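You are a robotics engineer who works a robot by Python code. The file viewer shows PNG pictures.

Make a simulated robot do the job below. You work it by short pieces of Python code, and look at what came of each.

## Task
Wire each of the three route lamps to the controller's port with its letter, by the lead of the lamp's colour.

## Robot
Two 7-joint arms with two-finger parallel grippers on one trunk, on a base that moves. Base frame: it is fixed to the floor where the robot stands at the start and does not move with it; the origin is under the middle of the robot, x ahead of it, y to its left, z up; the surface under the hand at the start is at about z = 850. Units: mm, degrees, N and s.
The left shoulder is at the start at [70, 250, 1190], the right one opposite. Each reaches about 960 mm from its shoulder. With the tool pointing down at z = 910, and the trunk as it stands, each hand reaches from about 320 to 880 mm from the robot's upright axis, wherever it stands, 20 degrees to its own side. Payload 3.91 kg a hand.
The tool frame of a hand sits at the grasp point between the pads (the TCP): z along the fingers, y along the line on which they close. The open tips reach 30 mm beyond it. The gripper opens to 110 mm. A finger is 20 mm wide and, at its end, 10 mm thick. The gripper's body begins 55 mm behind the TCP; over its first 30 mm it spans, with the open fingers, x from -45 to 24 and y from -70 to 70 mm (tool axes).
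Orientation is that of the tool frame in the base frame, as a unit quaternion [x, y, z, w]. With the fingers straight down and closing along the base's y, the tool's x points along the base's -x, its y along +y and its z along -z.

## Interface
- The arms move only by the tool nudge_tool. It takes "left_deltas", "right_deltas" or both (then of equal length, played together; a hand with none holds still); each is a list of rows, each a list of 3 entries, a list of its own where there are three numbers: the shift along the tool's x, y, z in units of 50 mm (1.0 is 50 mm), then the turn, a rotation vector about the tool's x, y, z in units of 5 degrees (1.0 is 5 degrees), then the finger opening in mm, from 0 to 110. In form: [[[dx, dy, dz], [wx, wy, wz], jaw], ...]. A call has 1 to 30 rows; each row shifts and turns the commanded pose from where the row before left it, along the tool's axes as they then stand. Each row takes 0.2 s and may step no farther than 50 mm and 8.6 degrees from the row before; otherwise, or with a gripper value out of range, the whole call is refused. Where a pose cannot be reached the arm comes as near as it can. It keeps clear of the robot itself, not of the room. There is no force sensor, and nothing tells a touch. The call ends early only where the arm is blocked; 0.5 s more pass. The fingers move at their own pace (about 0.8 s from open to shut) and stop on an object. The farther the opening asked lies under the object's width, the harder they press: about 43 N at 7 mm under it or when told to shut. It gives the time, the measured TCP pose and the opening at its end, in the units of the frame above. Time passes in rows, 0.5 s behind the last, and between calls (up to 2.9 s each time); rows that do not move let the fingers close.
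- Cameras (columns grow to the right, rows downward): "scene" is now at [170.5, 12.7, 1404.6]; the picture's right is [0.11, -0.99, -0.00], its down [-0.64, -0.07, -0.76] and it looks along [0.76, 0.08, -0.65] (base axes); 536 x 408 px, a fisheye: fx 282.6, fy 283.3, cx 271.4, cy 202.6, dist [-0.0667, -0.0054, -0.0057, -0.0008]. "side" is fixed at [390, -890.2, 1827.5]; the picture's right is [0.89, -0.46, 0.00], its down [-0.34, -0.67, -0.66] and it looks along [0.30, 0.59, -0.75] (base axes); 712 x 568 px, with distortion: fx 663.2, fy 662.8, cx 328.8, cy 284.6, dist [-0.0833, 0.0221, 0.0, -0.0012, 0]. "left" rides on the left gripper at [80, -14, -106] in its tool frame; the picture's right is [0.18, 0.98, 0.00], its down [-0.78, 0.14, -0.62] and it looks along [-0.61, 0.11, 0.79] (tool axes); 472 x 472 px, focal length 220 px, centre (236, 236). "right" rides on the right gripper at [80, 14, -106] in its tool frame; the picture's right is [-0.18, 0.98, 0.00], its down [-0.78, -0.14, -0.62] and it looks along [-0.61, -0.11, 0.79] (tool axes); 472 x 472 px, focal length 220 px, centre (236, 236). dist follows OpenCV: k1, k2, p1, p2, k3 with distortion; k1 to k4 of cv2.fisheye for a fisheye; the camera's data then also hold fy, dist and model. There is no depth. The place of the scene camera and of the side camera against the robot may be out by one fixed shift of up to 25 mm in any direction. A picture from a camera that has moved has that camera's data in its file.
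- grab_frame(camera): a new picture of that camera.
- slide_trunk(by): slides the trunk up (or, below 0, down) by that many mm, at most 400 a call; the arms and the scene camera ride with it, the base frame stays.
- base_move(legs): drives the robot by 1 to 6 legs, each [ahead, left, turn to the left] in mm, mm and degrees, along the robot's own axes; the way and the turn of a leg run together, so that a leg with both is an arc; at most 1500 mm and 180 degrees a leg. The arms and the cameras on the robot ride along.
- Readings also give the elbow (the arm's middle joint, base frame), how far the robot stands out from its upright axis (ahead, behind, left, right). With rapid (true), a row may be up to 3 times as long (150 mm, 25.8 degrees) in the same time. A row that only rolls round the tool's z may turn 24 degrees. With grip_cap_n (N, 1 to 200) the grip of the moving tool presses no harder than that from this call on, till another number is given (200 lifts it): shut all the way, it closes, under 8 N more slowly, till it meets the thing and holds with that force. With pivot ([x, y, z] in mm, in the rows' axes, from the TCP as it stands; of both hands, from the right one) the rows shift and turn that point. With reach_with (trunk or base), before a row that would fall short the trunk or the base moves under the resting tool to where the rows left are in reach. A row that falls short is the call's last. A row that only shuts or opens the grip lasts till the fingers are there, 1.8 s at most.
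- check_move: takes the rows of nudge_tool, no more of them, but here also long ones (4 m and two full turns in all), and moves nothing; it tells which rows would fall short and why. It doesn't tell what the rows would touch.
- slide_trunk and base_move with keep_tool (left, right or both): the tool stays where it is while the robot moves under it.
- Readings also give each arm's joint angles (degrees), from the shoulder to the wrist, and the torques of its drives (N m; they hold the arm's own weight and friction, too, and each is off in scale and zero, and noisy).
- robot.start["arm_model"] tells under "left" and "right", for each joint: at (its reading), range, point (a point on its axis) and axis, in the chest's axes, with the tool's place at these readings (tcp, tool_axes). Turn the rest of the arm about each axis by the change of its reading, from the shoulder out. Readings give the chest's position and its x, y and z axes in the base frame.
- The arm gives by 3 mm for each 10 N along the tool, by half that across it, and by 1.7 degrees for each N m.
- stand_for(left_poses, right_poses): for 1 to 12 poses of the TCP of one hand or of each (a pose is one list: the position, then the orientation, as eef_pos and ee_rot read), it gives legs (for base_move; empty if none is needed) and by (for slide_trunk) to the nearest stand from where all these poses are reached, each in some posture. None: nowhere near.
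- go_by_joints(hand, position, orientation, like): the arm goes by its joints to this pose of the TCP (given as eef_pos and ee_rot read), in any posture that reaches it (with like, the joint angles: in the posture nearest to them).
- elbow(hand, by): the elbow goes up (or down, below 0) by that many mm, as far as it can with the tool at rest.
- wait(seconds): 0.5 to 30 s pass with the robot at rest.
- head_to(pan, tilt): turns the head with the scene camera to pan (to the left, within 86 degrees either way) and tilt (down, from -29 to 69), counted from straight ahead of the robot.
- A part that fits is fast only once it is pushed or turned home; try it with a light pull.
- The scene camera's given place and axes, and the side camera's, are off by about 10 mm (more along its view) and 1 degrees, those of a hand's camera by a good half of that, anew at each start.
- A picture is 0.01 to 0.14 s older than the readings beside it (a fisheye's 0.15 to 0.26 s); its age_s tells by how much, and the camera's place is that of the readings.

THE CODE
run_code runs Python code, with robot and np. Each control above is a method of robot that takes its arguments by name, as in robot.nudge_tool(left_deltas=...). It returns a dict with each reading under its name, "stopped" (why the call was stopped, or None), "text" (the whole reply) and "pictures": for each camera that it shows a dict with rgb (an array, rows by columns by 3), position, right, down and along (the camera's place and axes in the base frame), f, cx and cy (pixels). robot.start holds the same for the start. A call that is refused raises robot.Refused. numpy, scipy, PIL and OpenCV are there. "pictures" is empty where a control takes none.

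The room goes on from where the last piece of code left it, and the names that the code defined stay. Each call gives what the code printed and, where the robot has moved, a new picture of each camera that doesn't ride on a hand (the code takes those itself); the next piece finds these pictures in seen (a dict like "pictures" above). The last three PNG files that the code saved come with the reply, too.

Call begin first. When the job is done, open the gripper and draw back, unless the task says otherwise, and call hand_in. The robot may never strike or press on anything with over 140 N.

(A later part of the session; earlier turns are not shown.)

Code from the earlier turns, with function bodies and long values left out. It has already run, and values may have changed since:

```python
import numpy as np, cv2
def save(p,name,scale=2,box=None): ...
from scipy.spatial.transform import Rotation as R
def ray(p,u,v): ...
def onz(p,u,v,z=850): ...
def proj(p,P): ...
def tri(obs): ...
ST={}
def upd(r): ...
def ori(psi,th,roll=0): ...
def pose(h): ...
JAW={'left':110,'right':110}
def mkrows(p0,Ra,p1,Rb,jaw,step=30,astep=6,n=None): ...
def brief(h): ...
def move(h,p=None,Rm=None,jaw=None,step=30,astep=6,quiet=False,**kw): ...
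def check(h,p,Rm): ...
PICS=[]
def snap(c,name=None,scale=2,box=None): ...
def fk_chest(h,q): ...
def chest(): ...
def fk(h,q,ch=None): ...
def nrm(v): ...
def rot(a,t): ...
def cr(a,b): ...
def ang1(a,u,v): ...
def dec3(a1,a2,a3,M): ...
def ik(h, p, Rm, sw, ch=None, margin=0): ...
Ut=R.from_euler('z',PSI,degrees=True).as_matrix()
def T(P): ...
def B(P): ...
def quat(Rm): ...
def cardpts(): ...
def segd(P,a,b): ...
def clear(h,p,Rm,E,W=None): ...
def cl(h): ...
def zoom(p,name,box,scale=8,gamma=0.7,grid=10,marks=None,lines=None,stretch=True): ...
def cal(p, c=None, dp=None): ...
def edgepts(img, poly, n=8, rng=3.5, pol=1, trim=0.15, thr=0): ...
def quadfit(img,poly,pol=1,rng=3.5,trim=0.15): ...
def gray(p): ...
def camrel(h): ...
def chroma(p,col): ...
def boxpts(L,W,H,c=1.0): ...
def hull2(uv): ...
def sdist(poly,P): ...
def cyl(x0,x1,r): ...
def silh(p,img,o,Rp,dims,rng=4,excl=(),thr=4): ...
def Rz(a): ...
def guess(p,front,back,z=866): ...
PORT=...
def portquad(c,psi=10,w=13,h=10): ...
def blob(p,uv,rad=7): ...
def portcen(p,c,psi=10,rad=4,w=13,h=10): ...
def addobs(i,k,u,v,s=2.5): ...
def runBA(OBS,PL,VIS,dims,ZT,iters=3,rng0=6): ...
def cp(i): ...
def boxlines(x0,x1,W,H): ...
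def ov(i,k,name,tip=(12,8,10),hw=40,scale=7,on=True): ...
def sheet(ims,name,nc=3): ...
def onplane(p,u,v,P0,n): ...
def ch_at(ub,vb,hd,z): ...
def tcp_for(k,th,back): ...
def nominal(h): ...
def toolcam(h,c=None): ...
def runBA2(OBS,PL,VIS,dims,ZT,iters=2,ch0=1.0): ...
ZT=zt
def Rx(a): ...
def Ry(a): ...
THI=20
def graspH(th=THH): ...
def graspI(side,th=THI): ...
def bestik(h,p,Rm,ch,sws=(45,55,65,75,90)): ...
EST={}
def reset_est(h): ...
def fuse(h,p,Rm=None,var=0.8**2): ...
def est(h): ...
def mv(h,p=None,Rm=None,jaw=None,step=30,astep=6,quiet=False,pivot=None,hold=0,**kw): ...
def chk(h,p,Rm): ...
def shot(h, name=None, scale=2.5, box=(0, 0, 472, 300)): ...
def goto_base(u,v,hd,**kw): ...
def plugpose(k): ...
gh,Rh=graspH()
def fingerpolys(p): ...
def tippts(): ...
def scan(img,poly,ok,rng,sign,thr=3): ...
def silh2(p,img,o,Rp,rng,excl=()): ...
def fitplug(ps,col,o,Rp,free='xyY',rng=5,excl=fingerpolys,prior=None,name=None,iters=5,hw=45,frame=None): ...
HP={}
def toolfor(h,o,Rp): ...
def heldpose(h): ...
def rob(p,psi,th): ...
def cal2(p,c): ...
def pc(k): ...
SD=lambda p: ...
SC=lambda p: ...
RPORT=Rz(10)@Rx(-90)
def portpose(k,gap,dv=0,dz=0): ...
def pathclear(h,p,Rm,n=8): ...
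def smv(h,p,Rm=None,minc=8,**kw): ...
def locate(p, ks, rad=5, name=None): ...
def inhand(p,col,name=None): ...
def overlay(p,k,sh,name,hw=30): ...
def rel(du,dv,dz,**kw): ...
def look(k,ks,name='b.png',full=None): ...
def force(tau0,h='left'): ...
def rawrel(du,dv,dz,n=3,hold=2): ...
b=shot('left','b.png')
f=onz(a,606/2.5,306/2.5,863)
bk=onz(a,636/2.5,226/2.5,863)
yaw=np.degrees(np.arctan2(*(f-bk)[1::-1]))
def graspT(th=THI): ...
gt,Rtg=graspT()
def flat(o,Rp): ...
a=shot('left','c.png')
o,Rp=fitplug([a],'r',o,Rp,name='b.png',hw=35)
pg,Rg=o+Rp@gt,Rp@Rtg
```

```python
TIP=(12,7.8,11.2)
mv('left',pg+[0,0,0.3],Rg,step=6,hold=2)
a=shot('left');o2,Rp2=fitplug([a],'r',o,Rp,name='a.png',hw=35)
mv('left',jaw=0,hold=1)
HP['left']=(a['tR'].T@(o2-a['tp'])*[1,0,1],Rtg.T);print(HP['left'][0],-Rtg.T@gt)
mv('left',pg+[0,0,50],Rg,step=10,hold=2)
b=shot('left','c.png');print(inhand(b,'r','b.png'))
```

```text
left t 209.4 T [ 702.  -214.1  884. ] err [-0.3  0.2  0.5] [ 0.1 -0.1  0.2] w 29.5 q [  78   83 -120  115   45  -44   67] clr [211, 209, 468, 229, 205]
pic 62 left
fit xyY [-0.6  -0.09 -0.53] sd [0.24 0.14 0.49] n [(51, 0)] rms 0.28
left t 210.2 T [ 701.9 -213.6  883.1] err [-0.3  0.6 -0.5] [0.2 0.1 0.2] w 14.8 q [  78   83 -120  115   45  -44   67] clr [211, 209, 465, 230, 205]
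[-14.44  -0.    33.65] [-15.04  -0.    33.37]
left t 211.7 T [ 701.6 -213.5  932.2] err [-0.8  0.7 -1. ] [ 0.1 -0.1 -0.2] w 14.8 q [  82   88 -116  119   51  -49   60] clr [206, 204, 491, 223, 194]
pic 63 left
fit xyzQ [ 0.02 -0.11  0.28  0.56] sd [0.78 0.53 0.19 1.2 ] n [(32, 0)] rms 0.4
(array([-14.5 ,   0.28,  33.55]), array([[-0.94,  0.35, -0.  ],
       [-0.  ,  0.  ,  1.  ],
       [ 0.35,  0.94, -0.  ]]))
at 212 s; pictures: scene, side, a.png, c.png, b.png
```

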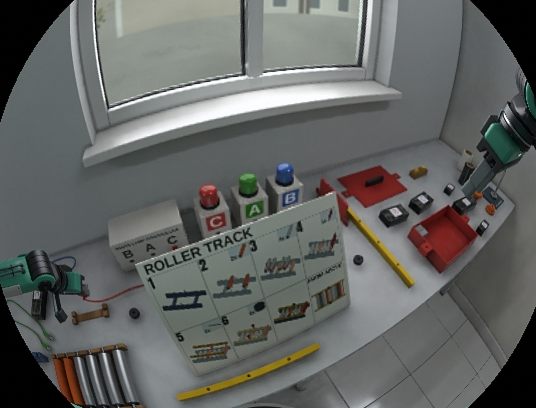

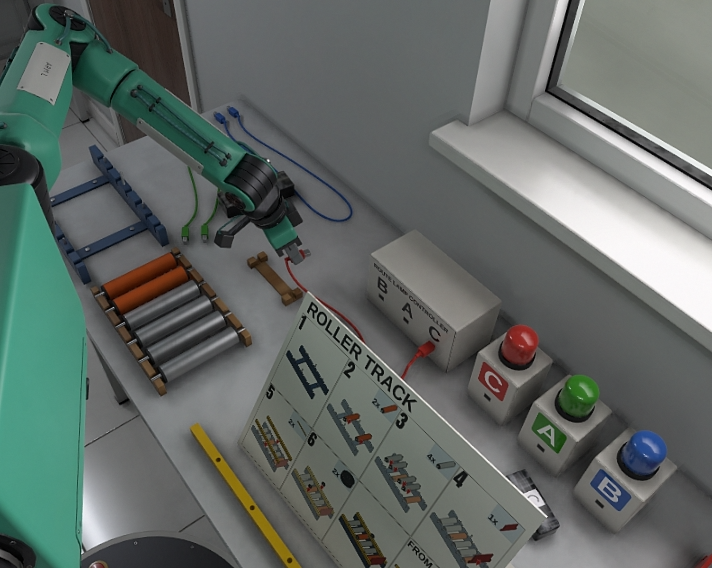

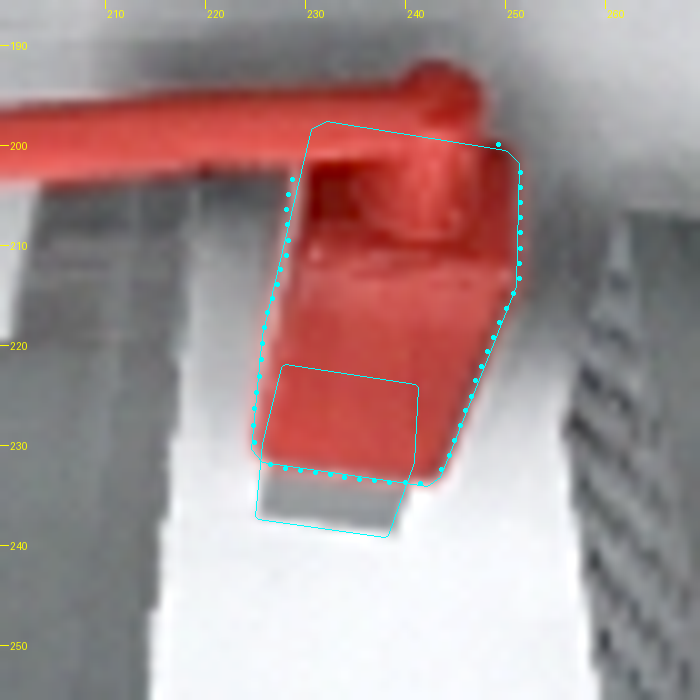

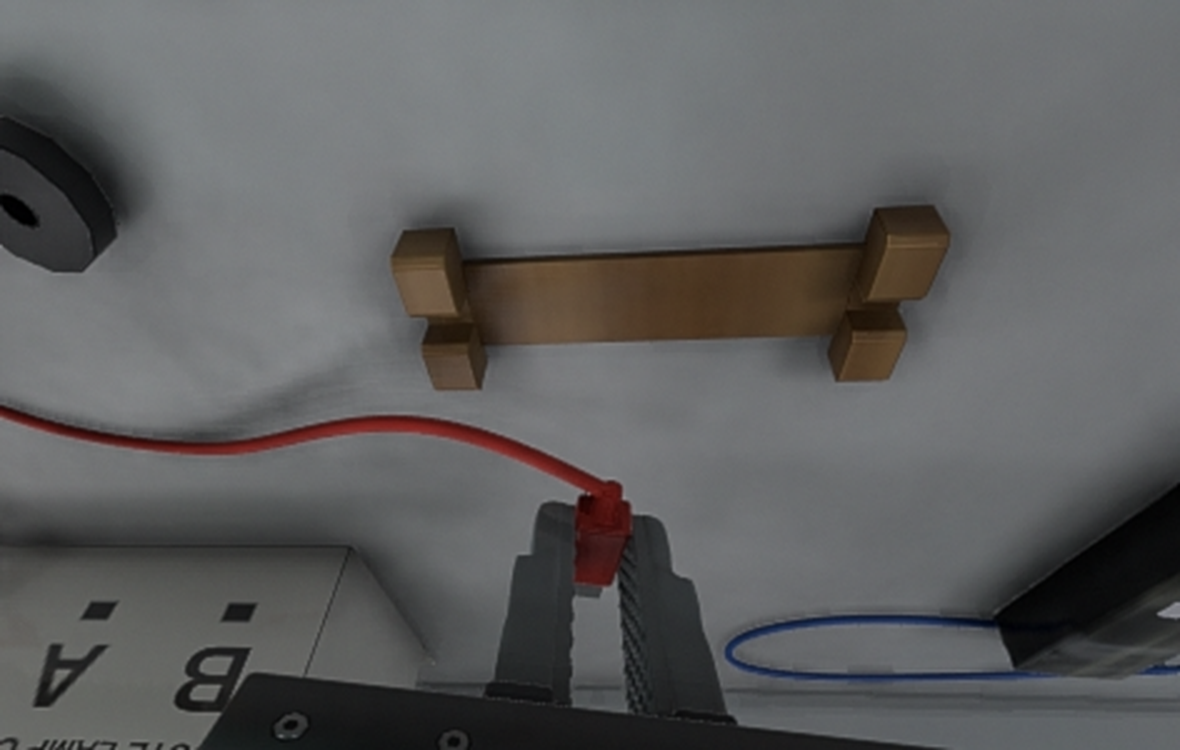

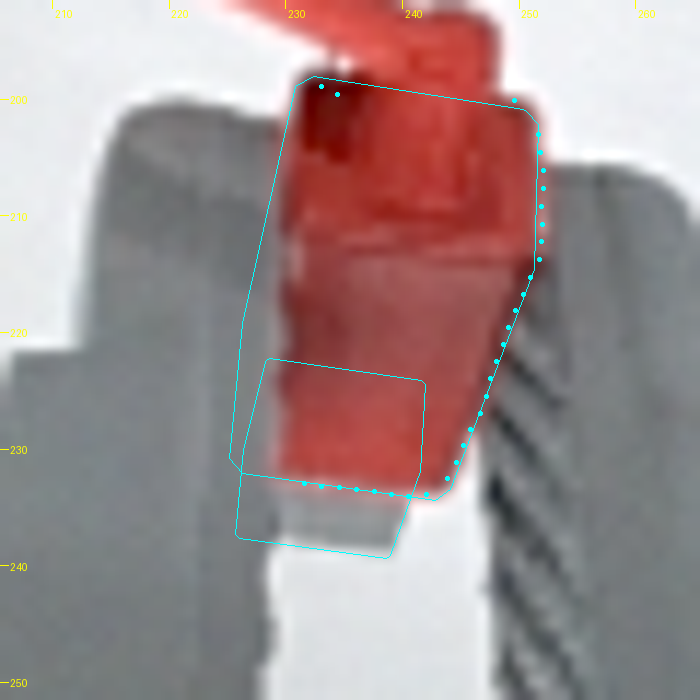

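```python
p=cal(PICS[57])
t1=onz(p,212/2.5,288/2.5,854);e1=onplane(p,0,380/2.5,t1,Ut[:,1]);t2=onz(p,303/2.5,612/2.5,854);e2=onplane(p,180/2.5,750/2.5,t2,Ut[:,1])
print(T(t1),T(e1),T(t2),T(e2),T(onz(p,177/2.5,50/2.5,854)),T(onz(p,329/2.5,665/2.5,854)))
p=cp(3);t1b=onz(p,107/2.5,589/2.5,854);print(T(t1b),T(onplane(p,0,700/2.5,t1b,Ut[:,1])))
extra=[]
for t,e in((t1,e1),(t2,e2)):
    dd=(e1-t1)/(e1[2]-t1[2])
    for z in np.linspace(0,170,12): extra.append(t+dd*z)
print(T(extra[11]))
CARD=np.vstack([cardpts(),extra])
for k,vb,hd in(('lC',-520,-20),('lA',-560,-25),('lB',-570,-32)):
    ch=ch_at(105,vb,hd,1310);print(k,'leg dist',np.hypot(105-385,vb+785))
    for gap,dz in((28,50),(20,0),(0,0)):
        p,Rm=portpose(k,gap,0,dz)
        for sw in(60,75,90):
            s=[x for x in ik('left',p,Rm,sw,ch,0) if x[0][5]<0 and x[0][0]>0]
            if s: print('  ',gap,dz,sw,s[0][0].round(),list(clear('left',p,Rm,s[0][1],s[0][2]).values()))
```

```text
[ 612.33 -534.51  854.  ] [ 586.77 -534.51  948.68] [ 621.18 -788.32  854.  ] [ 587.76 -788.32  976.29] [ 620.54 -450.39  854.  ] [ 634.13 -867.74  854.  ]
[ 610.79 -532.15  854.  ] [ 583.67 -532.15  944.25]
[ 566.44 -534.51 1024.  ]
lC leg dist 385.5191305240247
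   28 50 60 [  99.   31. -129.  102.   68.  -60.  110.] [39, 37, 208, 42, 101]
   28 50 75 [  87.   37. -113.  102.   62.  -71.  105.] [39, 37, 175, 42, 101]
   28 50 90 [ 74.  40. -94. 102.  54. -81.  98.] [39, 37, 143, 42, 101]
   20 0 60 [  93.   30. -129.   97.   64.  -57.  111.] [46, 46, 176, 73, 111]
   20 0 75 [  82.   36. -113.   97.   58.  -68.  104.] [47, 46, 148, 73, 111]
   20 0 90 [ 69.  38. -94.  97.  51. -77.  97.] [46, 46, 124, 73, 111]
   0 0 60 [  93.   30. -129.   94.   66.  -56.  107.] [65, 65, 175, 91, 129]
   0 0 75 [  82.   36. -112.   94.   59.  -66.  101.] [64, 65, 148, 91, 129]
   0 0 90 [ 69.  38. -94.  94.  51. -76.  94.] [60, 65, 124, 91, 129]
lA leg dist 359.2005011132362
   28 50 60 [  98.   28. -128.   97.   72.  -61.  112.] [34, 32, 191, 17, 95]
   28 50 75 [  87.   34. -112.   97.   64.  -72.  107.] [34, 32, 142, 17, 95]
   28 50 90 [ 74.  36. -94.  97.  56. -82. 101.] [34, 32, 92, 17, 95]
   20 0 60 [  93.   27. -128.   92.   68.  -59.  112.] [42, 41, 160, 12, 95]
   20 0 75 [  82.   32. -112.   92.   61.  -69.  107.] [43, 41, 115, 12, 95]
   20 0 90 [ 70.  35. -95.  92.  52. -78. 100.] [43, 41, 70, 12, 95]
   0 0 60 [  92.   28. -128.   89.   69.  -58.  108.] [60, 60, 158, 31, 115]
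   0 0 75 [  82.   33. -111.   89.   61.  -68.  103.] [61, 60, 115, 31, 115]
   0 0 90 [ 70.  35. -94.  89.  53. -77.  97.] [60, 60, 70, 31, 115]
lB leg dist 353.02266216207704
   28 50 60 [  96.   25. -126.   87.   77.  -63.  111.] [31, 29, 180, 37, 95]
   28 50 75 [  87.   29. -110.   87.   68.  -73.  107.] [31, 29, 138, 37, 95]
   28 50 90 [ 75.  32. -93.  87.  58. -82. 102.] [31, 29, 91, 37, 95]
   20 0 60 [  91.   24. -126.   82.   74.  -60.  111.] [38, 38, 149, 68, 96]
   20 0 75 [  82.   28. -111.   82.   65.  -69.  107.] [39, 38, 111, 68, 96]
   20 0 90 [ 71.  30. -94.  82.  55. -78. 101.] [39, 38, 69, 68, 96]
   0 0 60 [  91.   24. -126.   79.   75.  -59.  107.] [57, 57, 147, 85, 115]
   0 0 75 [  81.   28. -110.   79.   65.  -68.  104.] [58, 57, 110, 85, 115]
   0 0 90 [ 71.  30. -93.  79.  56. -77.  99.] [58, 57, 70, 85, 115]
at 212 s; pictures: none, as the robot has not moved
```

```python
HP['left']=(np.array([-14.5,0.1,33.55]),Rtg.T)
smv('left',*portpose('B',45,60,70),step=15)
smv('left',*portpose('A',25,0,60),step=15,hold=1)
goto_base(105,-520,-20,keep_tool='left')
smv('left',*portpose('lC',24,0,55),step=15,hold=2)
a=shot('left','a.png');sh,ob=locate(a,['A','lC','lA','lB'])
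```

```text
path clearance (fore,wrist,elb,cam,body) [103 101 417  93  98] sw 70
left t 214.7 T [ 715.7 -320.1  986.6] err [0.5 0.  0.9] [0.1 0.1 0.2] w 14.8 q [  89   73 -114  122   55  -66   85] clr [104, 101, 420, 92, 98]
   path clearance (fore,wrist,elb,cam,body) [ 50  48 305  42  92] sw 75
left t 217.2 T [ 735.  -447.3  974.9] err [-0.5  0.6 -0.4] [0.1 0.1 0. ] w 14.8 q [  87   53 -112  112   57  -69   95] clr [51, 49, 316, 46, 104]
base [ 108.38 -523.88] -20.3 stopped None chest z 1314.2
   path clearance (fore,wrist,elb,cam,body) [ 44  42 152  31 101] sw 75
left t 223.9 T [ 738.5 -646.1  967.2] err [ 1.7  1.8 -2.6] [-0.  -0.   0.1] w 14.8 q [  84   39 -108  103   60  -73  103] clr [45, 43, 171, 47, 104]
pic 64 left
  skip lB None
locate ['A', 'lC', 'lA'] shift(u,v,z) [ 0.28 -1.59  0.83  0.2   0.05  0.17] sd [0.29 0.29 0.24] res px [ 0.06  0.36 -0.14 -0.83  0.09  0.46]
at 224 s; pictures: scene, side, a.png
```

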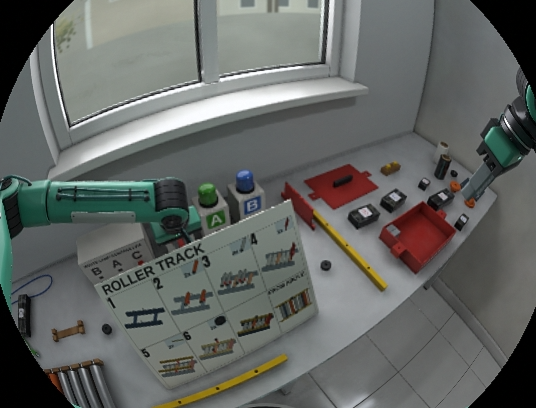

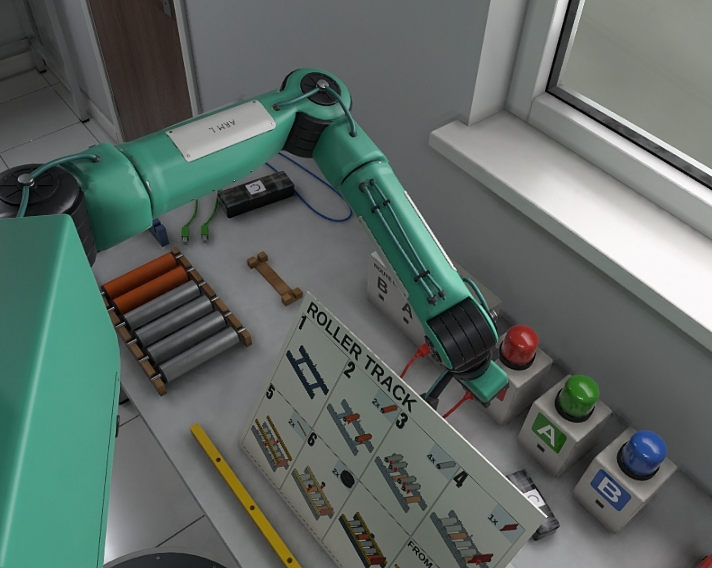

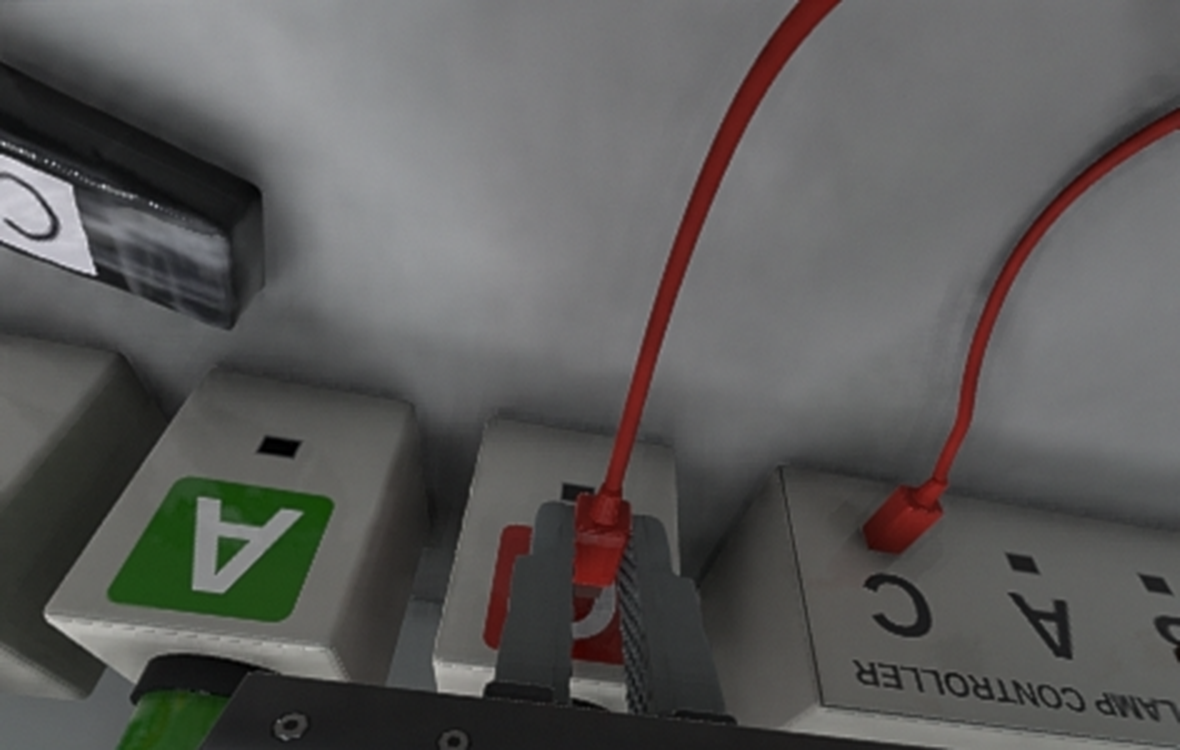

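```python
PORT0={k:v.copy() for k,v in PORT.items()}
for k in PORT: PORT[k]=B([785.4,T(PORT0[k])[1],888.7])
locate(cal(PICS[37]),['B','A','C','lC']);locate(cal(PICS[39]),['B','A','lC']);locate(cal(PICS[55]),['B','A','lC']);locate(cal(PICS[56]),['B','A','lC'])
locate(a,['A','lA'])
smv('left',*portpose('lC',19,-1.5,1.5),step=12,hold=2)
a=shot('left','a.png');sh,ob=locate(a,['A','lA']);d=overlay(a,'lC',sh,'b.png');print(inhand(a,'r'))
tau0=np.array(ST['left_joint torques'])
```

```text
locate ['B', 'A', 'C', 'lC'] shift(u,v,z) [ 1.   -2.43  0.27  0.17  0.04 -0.16] sd [0.45 0.45 0.32] res px [ 0.03  0.09 -0.04  0.03 -0.03 -0.01  0.04 -0.1 ]
locate ['B', 'A', 'lC'] shift(u,v,z) [-0.23 -1.57  0.48  0.15  0.03 -0.1 ] sd [0.16 0.27 0.16] res px [-0.03  0.06  0.02 -0.    0.01 -0.05]
locate ['B', 'A', 'lC'] shift(u,v,z) [ 0.85 -1.54  0.49  0.1   0.02 -0.07] sd [0.21 0.3  0.16] res px [ 0.    0.03 -0.01  0.02  0.01 -0.05]
locate ['B', 'A', 'lC'] shift(u,v,z) [ 1.25 -2.32  0.18  0.08  0.02 -0.07] sd [0.42 0.47 0.27] res px [ 0.02  0.03 -0.03  0.01  0.02 -0.04]
locate ['A', 'lA'] shift(u,v,z) [ 0.35 -2.85  0.57  0.06  0.02 -0.05] sd [0.33 0.49 0.28] res px [-0.01  0.02  0.01 -0.03]
   path clearance (fore,wrist,elb,cam,body) [ 43  41 121  46 104] sw 80
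left t 225.4 T [ 738.3 -648.4  918.4] err [-3.   0.1  1.6] [-0.  -0.   0.1] w 14.8 q [  80   37 -110   98   56  -70  104] clr [44, 43, 148, 70, 110]
pic 65 left
locate ['A', 'lA'] shift(u,v,z) [ 0.45 -1.95  0.78  0.06  0.02 -0.04] sd [0.28 0.44 0.23] res px [-0.01  0.02  0.01 -0.03]
plug face minus port (u,v,z) [-20.67   0.69   1.14] turn [0.06 0.   0.03]
fit xyzQ [-0.76 -0.54  0.2  -1.24] sd [0.83 0.55 0.19 1.19] n [(35, 0)] rms 0.19
(array([-13.97,   0.3 ,  32.79]), array([[-0.95,  0.32, -0.  ],
       [-0.  ,  0.  ,  1.  ],
       [ 0.32,  0.95, -0.  ]]))
at 225 s; pictures: scene, side, a.png, b.png
```

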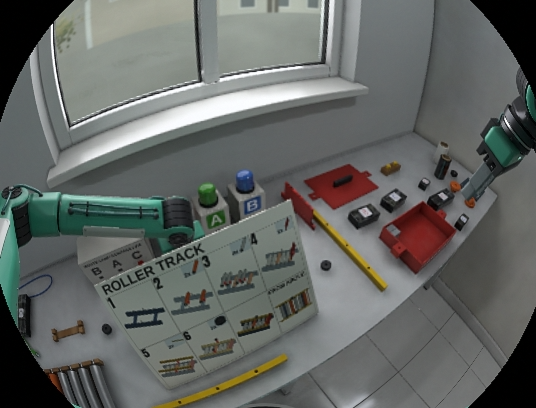

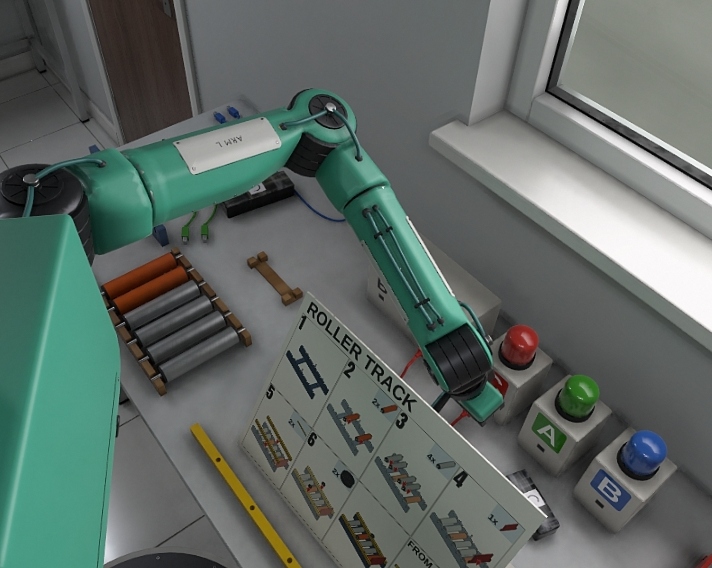

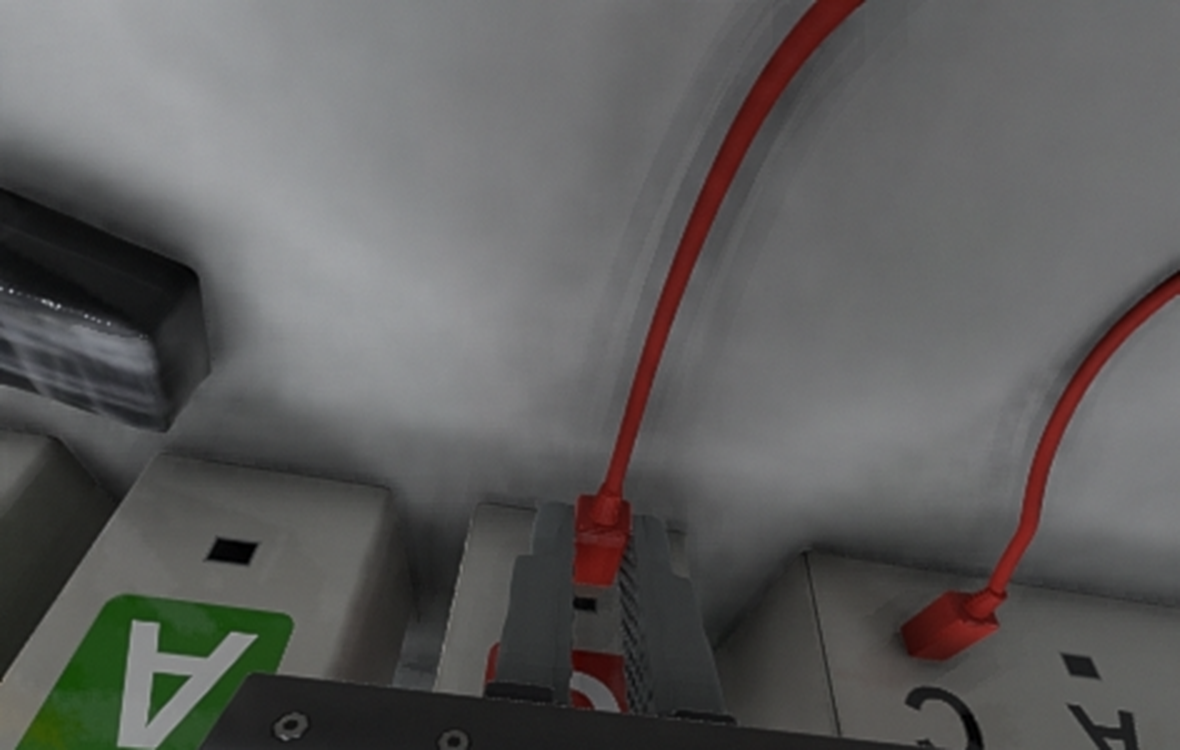

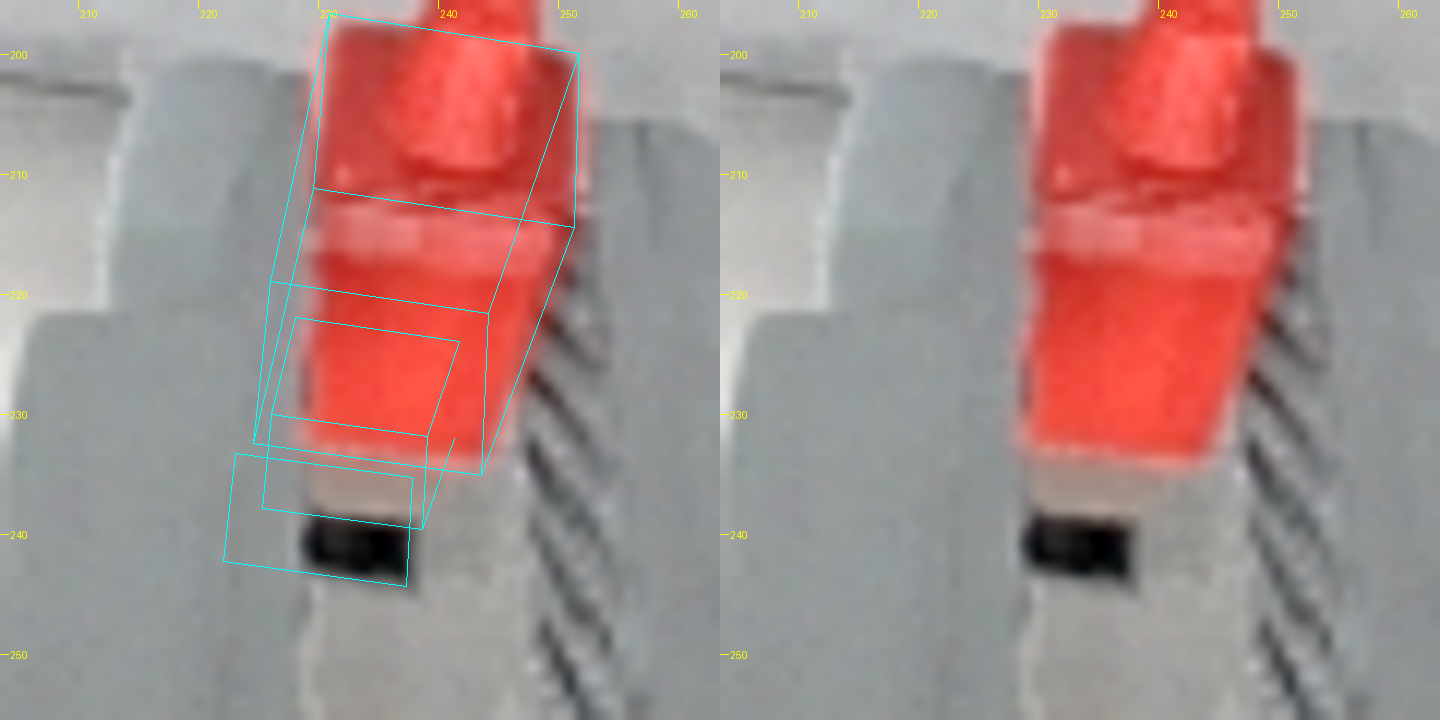

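```python
def qlook(k,ks,name='b.png',full=None):
    import io,contextlib
    f=io.StringIO()
    with contextlib.redirect_stdout(f): d=look(k,ks,name,full)
    t=f.getvalue()
    if 'skip' in t or 'jump' in t: print(t)
    return d
def align(k,ks,du=-15.5,dv=-0.3,dz=0.8,n=3):
    d=qlook(k,ks)
    for i in range(n):
        e=np.array([du,dv,dz])-d
        if abs(e[0])<0.8 and abs(e[1])<0.3 and abs(e[2])<0.3: break
        rawrel(*e,n=max(1,int(abs(e[0])/2)));d=qlook(k,ks);print('align',d)
    return d
d=align('lC',['A','lA'])
tau0=np.array(ST['left_joint torques'])
```

```text
est jump left [ 5.11 -0.96  0.29]
align [-15.36  -0.17   0.79]
at 226 s; pictures: scene, side, b.png
```

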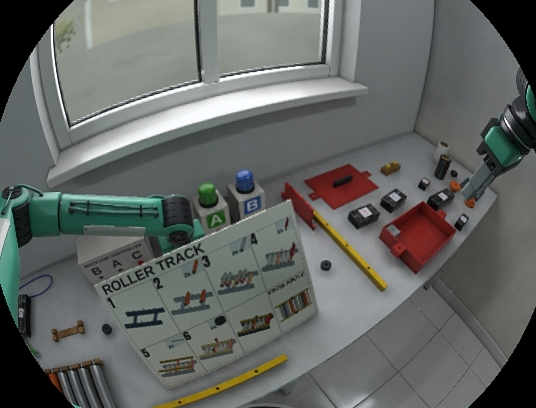

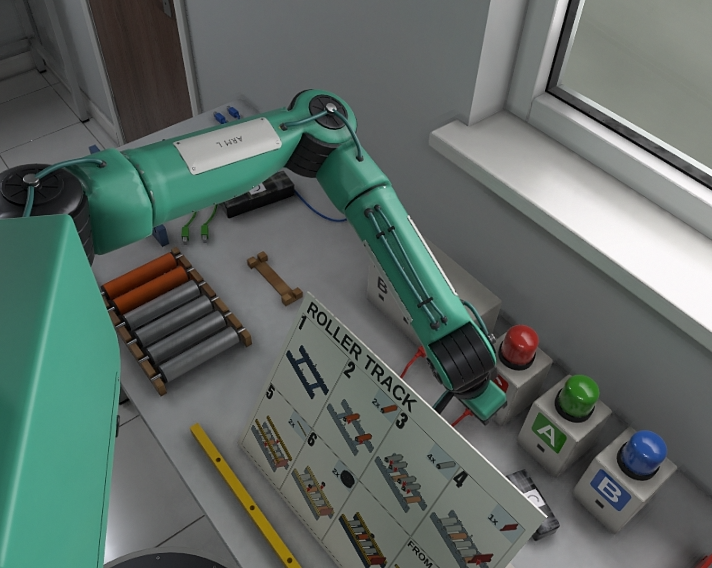

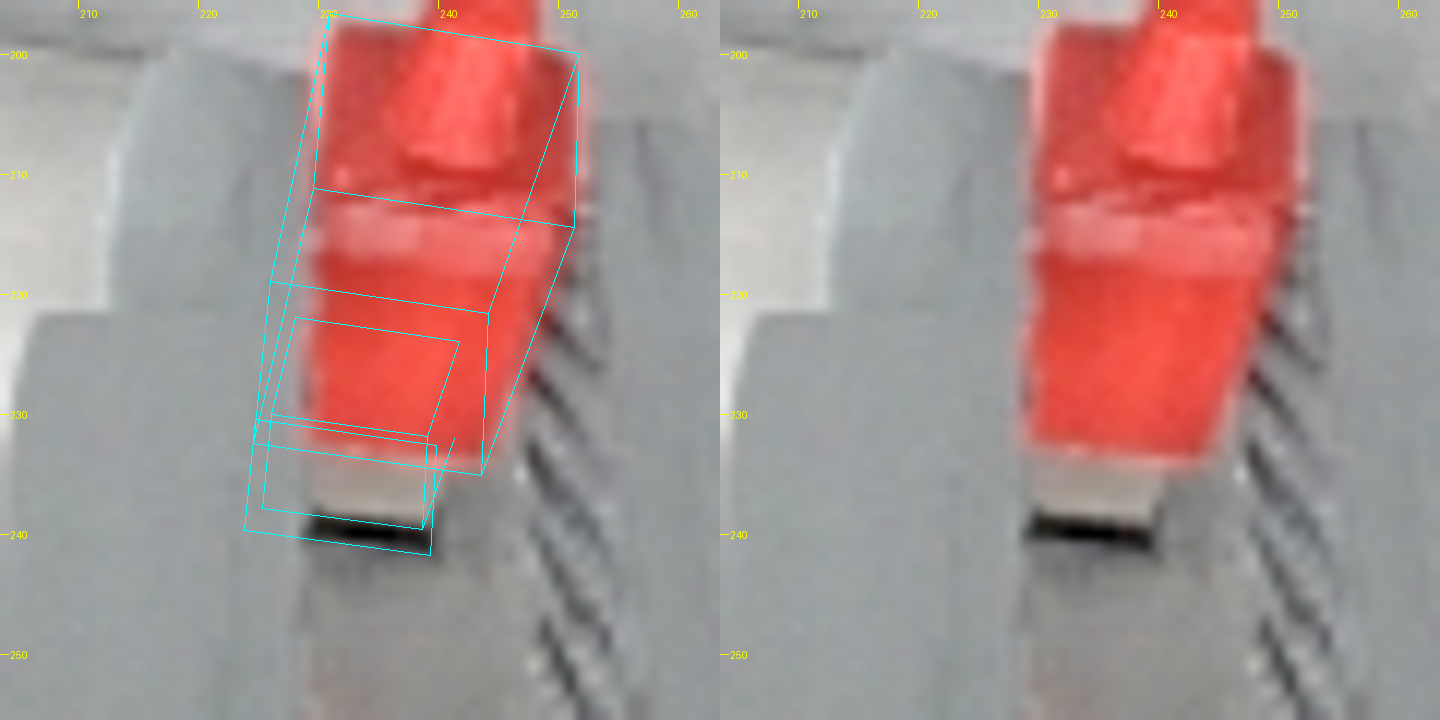

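```python
def rawrel(du,dv,dz,n=3,hold=2):
    p,Rm=est('left');rows=mkrows(p,Rm,p+Ut@np.array([du,dv,dz]),Rm,JAW['left'],n=n)+[[[0,0,0],[0,0,0],float(JAW['left'])]]*hold
    r=upd(robot.nudge_tool(left_deltas=rows))
    if r['stopped']: print('STOPPED',r['stopped'])
    EST['left'][0]=0.5*(pose('left')[0]+p+0.7*Ut@np.array([du,dv,dz]));EST['left'][2]=0.5
    EST['left'][1]=R.from_matrix([EST['left'][1],pose('left')[1]]).mean().as_matrix()
def push(k,ks,d,tau0,Fmax=18):
    for i in range(16):
        d0=d.copy();rawrel(2.5,0,0,n=2);d=qlook(k,ks);F=force(tau0)
        print('d',d,'step',round(d[0]-d0[0],2),'F',F)
        if d[0]<-9 and F[0]>10: print('BLOCKED AT MOUTH');break
        if F[0]>Fmax: print('stop force');break
        if d[0]>1.0: print('TOO FAR');break
    return d
d=push('lC',['A','lA'],d,tau0)
```

```text
d [-12.83   0.24   1.92] step 2.54 F [-0.3  0.3  0.9]
d [-10.57   0.54   0.48] step 2.26 F [ 2.  -0.3  2.8]
d [-9.06  0.35  0.59] step 1.51 F [4.1 0.6 3.1]
d [-6.53  0.53  0.61] step 2.53 F [ 4.2 -0.5  3.1]
d [-5.69  0.35  0.68] step 0.84 F [ 7.7 -0.9  4. ]
d [-4.65  0.26  0.67] step 1.05 F [10.3 -0.5  2.8]
d [-1.79  0.13  0.64] step 2.86 F [ 9.5 -0.1  2.7]
d [-0.35  0.31  0.75] step 1.43 F [10.8 -1.8  2.4]
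d [-0.19  0.13  0.72] step 0.16 F [19.  -4.   0.3]
stop force
at 235 s; pictures: scene, side, b.png
```

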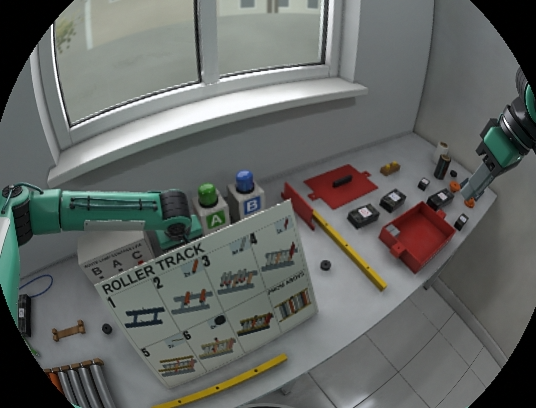

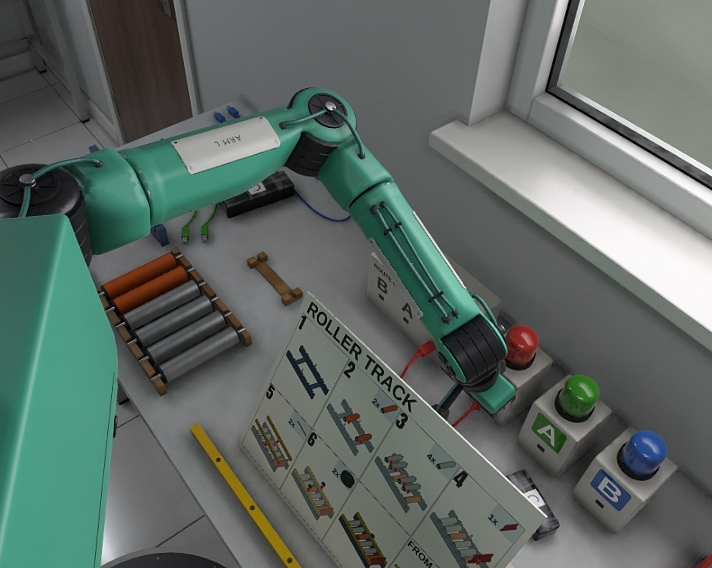

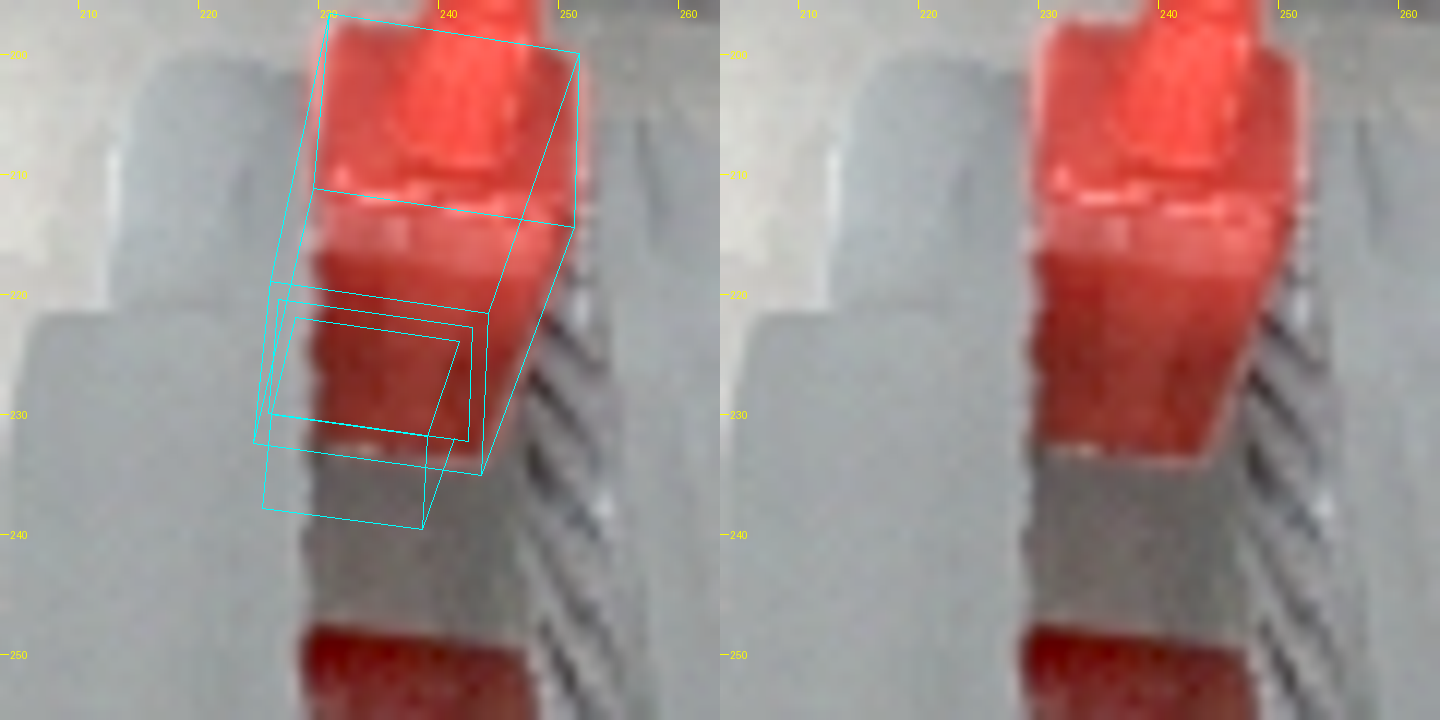

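```python
def pulltest(k,ks,d,tau0):
    ds=d.copy();F=force(tau0);rawrel(-F[0]/2.3,0,0)
    for i in range(5):
        d=qlook(k,ks);F=force(tau0);print('pull d',d,'F',F)
        if F[0]<-3.5 or d[0]<ds[0]-0.8: break
        rawrel(-1.5,0,0,n=1)
    rawrel((10-F[0])/2.3,0,0);d=qlook(k,ks);F=force(tau0);print('back d',d,'F',F)
    rawrel(-(F[0]-2)/2.3,-F[1]/5,-F[2]/5);print('rest F',force(tau0));return d
def release(up=45):
    reset_est('left');mv('left',jaw=40,hold=2,quiet=True);reset_est('left');p,Rm=est('left')
    smv('left',p+B([-4,0,up]),step=10,hold=1)
d=pulltest('lC',['A','lA'],d,tau0)
release(55)
a=shot('left','a.png');sh,_=locate(a,['A','lA'])
def seat(p,k,col,sh,name=None):
    return fitplug([p],col,PORT[k]+Ut@sh[:3],RPORT,free='xyz',prior=[3,0.3,0.5],frame=Ut,name=name,rng=3,hw=35)
seat(a,'lC','r',sh,'b.png');seat(a,'C','r',sh);
```

```text
pull d [-0.02 -0.1   0.5 ] F [ 1.4 -1.9  2.6]
pull d [ 0.   -0.16  0.43] F [-4.3 -1.   3.4]
pic 79 left
  skip A None
locate ['lA'] shift(u,v,z) [ 1.54 -3.31  0.76  0.02  0.01 -0.  ] sd [1.85 1.25 1.27] res px [ 0.01 -0.01]
plug face minus port (u,v,z) [-0.88  0.48  0.75] turn [0.05 0.36 0.07]

back d [-0.88  0.48  0.75] F [ 7.6 -2.6  1.7]
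rest F [4.5 0.1 2.4]
   path clearance (fore,wrist,elb,cam,body) [ 64  62 130  60 119] sw 75
left t 241.6 T [ 757.1 -648.2  972.7] err [-1.3 -0.5 -1. ] [0. 0. 0.] w 39.7 q [  86   39 -108  100   61  -72  100] clr [64, 62, 178, 59, 118]
pic 80 left
locate ['A', 'lA'] shift(u,v,z) [ 0.66 -1.54  1.44  0.07  0.02 -0.09] sd [0.32 0.48 0.27] res px [-0.02  0.02  0.02 -0.04]
fit xyz [-0.31  0.38  0.42] sd [0.52 0.11 0.54] n [(51, 0)] rms 0.24
fit xyz [-0.66 -0.34 -0.11] sd [0.31 0.31 0.32] n [(54, 0)] rms 0.27
at 242 s; pictures: scene, side, a.png, b.png
```

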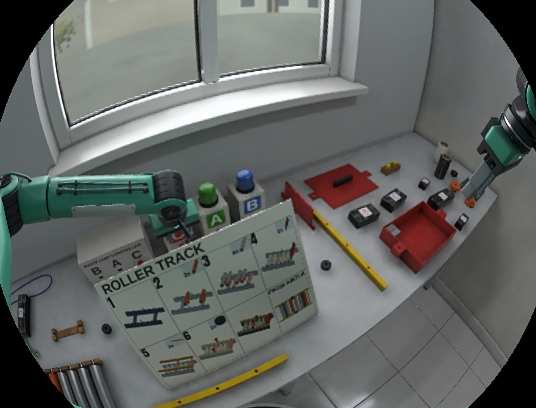

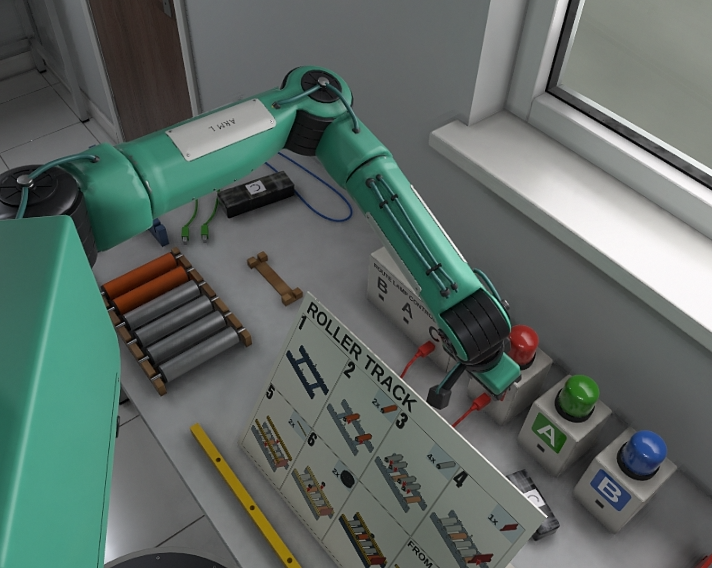

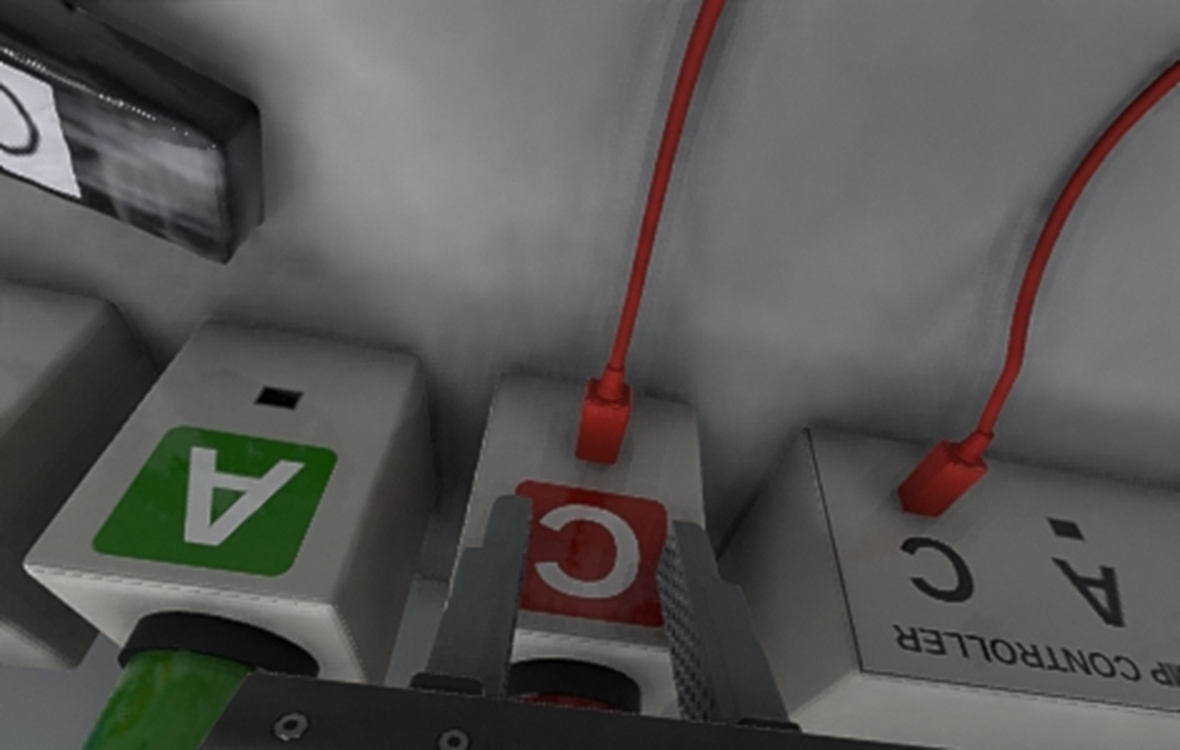

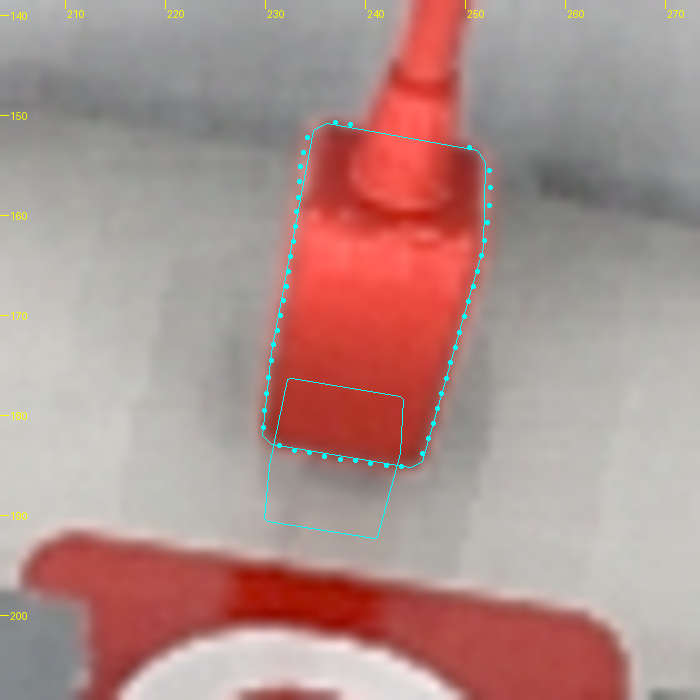

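```python
def labquad(k,w=55,z0=19,z1=70):
    c=PORT[k];v=Ut[:,1];z=np.array([0,0,1.]);return np.array([c+v*w/2+z*z1,c-v*w/2+z*z1,c-v*w/2+z*z0,c+v*w/2+z*z0])
COL={'lC':'r','lA':'g','lB':'b'}
import io,contextlib
for i,k,ks in((37,'lC',['B','A','C','lC']),(56,'lC',['B','A','lC']),(38,'lC',['B','A','lC']),(64,'lA',['A','lA']),(80,'lA',['A','lA'])):
    p=cal(PICS[i])
    with contextlib.redirect_stdout(io.StringIO()): sh,_=locate(p,ks)
    q=cal(dict(p,cam='left'),np.zeros(6),np.r_[-Ut@sh[:3],sh[3:]])
    Q=quadfit(chroma(q,COL[k]),proj(q,labquad(k)),rng=5,trim=0.2)
    if Q is not None: print(i,k,(T([onplane(q,*a_,PORT[k],Ut[:,0]) for a_ in Q])-T(PORT[k]))[:,1:].ravel())
p,Rm=est('left')
smv('left',B([752,-400,985]),Rm,step=20)
smv('left',B([730,-300,1080]),ori(0,20),step=20)
goto_base(90,-300,10,keep_tool='left')
smv('left',*rob([480,330,1230],-40,20))
```

```text
37 lC [ 27.17  72.84 -26.9   72.68 -26.84  20.51  27.14  20.41]
56 lC [ 27.13  72.65 -27.09  72.7  -26.81  20.32  27.17  20.45]
38 lC [ 26.99  72.59 -27.09  72.58 -26.74  20.08  27.16  20.  ]
64 lA [ 26.95  72.21 -26.85  72.42 -26.64  20.14  26.97  20.36]
80 lA [ 27.05  72.29 -26.81  72.15 -26.63  20.15  26.99  20.24]
   path clearance (fore,wrist,elb,cam,body) [ 65  63 142  50 117] sw 80
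left t 245.4 T [ 750.9 -399.3  987.7] err [-1.2  0.5  2.7] [ 0. -0.  0.] w 39.7 q [  89   76 -114  120   56  -66   85] clr [79, 77, 348, 60, 115]
   path clearance (fore,wrist,elb,cam,body) [ 79  77 337  59  99] sw 75
left t 247.3 T [ 731.  -302.3 1079.1] err [ 1.4 -2.1 -0.9] [-0.  -0.   0.1] w 39.7 q [  96   97 -105  127   67  -71   54] clr [176, 148, 441, 125, 122]
base [  92.77 -300.27] 10.2 stopped None chest z 1313.8
   path clearance (fore,wrist,elb,cam,body) [176 149 455 125 123] sw 80
   est jump left [-2.98  4.01  2.9 ]
left t 260.6 T [ 569.4   35.9 1232.9] err [-3.   4.   2.9] [-0.   0.2  0.1] w 39.7 q [106  78 -91 125  99 -81   9] clr [552, 494, 802, 548, 402]
at 261 s; pictures: scene, side
```

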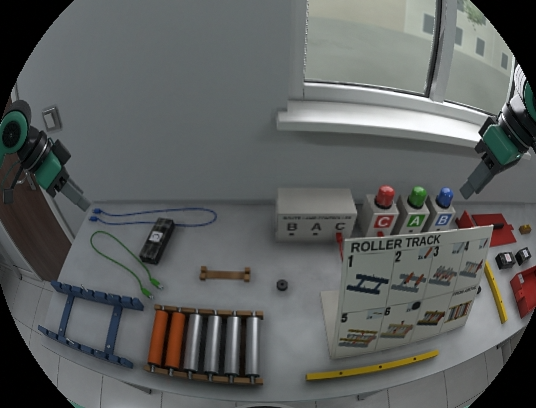

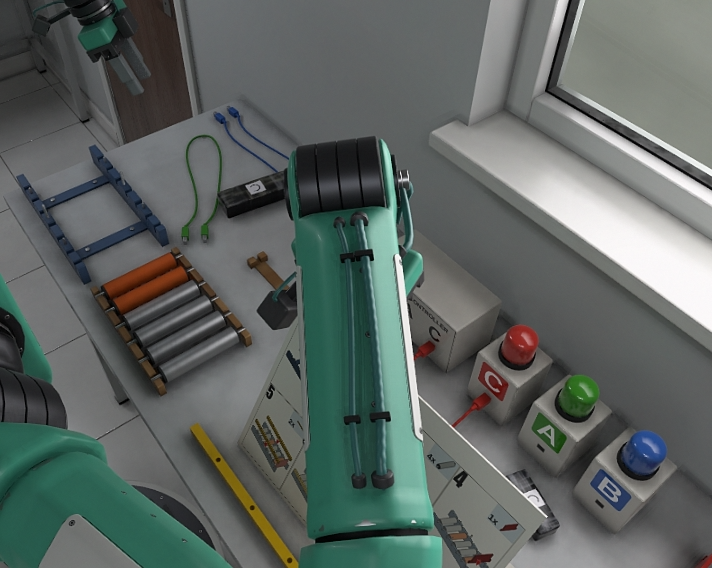

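```python
goto_base(70,20,10)
dims=np.array([27,13,15,1.0])
def hoverH(o,Rp,col,first=200):
    gh,Rh=graspH();pg,Rg=o+Rp@gh,Rp@Rh
    print(bestik('right',pg,Rg,chest()))
    if not chk('right',pg+[0,0,first],Rg): return
    smv('right',pg+[0,0,first],Rg,jaw=24)
    smv('right',pg+[0,0,60],Rg,hold=2,step=20)
    a=shot('right','a.png');o,Rp=fitplug([a],col,o,Rp,rng=7);pg,Rg=o+Rp@gh,Rp@Rh
    return o,Rp
o,Rp=plugpose('g1');o[2]=ZT+7.5
o,Rp=hoverH(o,Rp,'g')
pg,Rg=o+Rp@gh,Rp@Rh
mv('right',pg+[0,0,20],Rg,hold=2,step=15)
b=shot('right','c.png');o,Rp=fitplug([b],'g',o,Rp,name='b.png')
```

```text
base [70.09 21.45] 9.6 stopped None chest z 1312.9
(47, 90, array([  69.,   27., -100.,   96.,   66.,  -64.,   14.]), array([ 538., -307., 1182.]))
check right every row is in reach
   path clearance (fore,wrist,elb,cam,body) [ 85 251  63 258 156] sw 95
   est jump right [4.4  2.84 0.85]
right t 267.2 T [ 616.8  -32.1 1083.8] err [4.4 2.8 0.9] [-0.   0.  -0.2] w 23.8 q [  96   30 -102  108   89  -70   17] clr [187, 354, 168, 308, 353]
   path clearance (fore,wrist,elb,cam,body) [ 84 333  62 303 345] sw 80
right t 269.2 T [610.5 -34.3 942.2] err [-1.4 -0.5 -0.7] [-0.   0.  -0.2] w 23.8 q [  82   28 -109  102   74  -60   19] clr [116, 333, 96, 303, 349]
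pic 81 right
fit xyY [-0.65  2.48 -0.39] sd [0.2  0.33 0.61] n [(40, 11)] rms 0.3
right t 270.3 T [610.6 -31.6 901.6] err [-1.  -0.3 -1.3] [-0.   0.   0.2] w 23.8 q [  79   26 -110   99   72  -58   18] clr [101, 337, 80, 309, 359]
pic 82 right
fit xyY [ 0.17  0.71 -0.13] sd [0.17 0.27 0.47] n [(46, 14)] rms 0.35
at 270 s; pictures: scene, side, a.png, c.png, b.png
```

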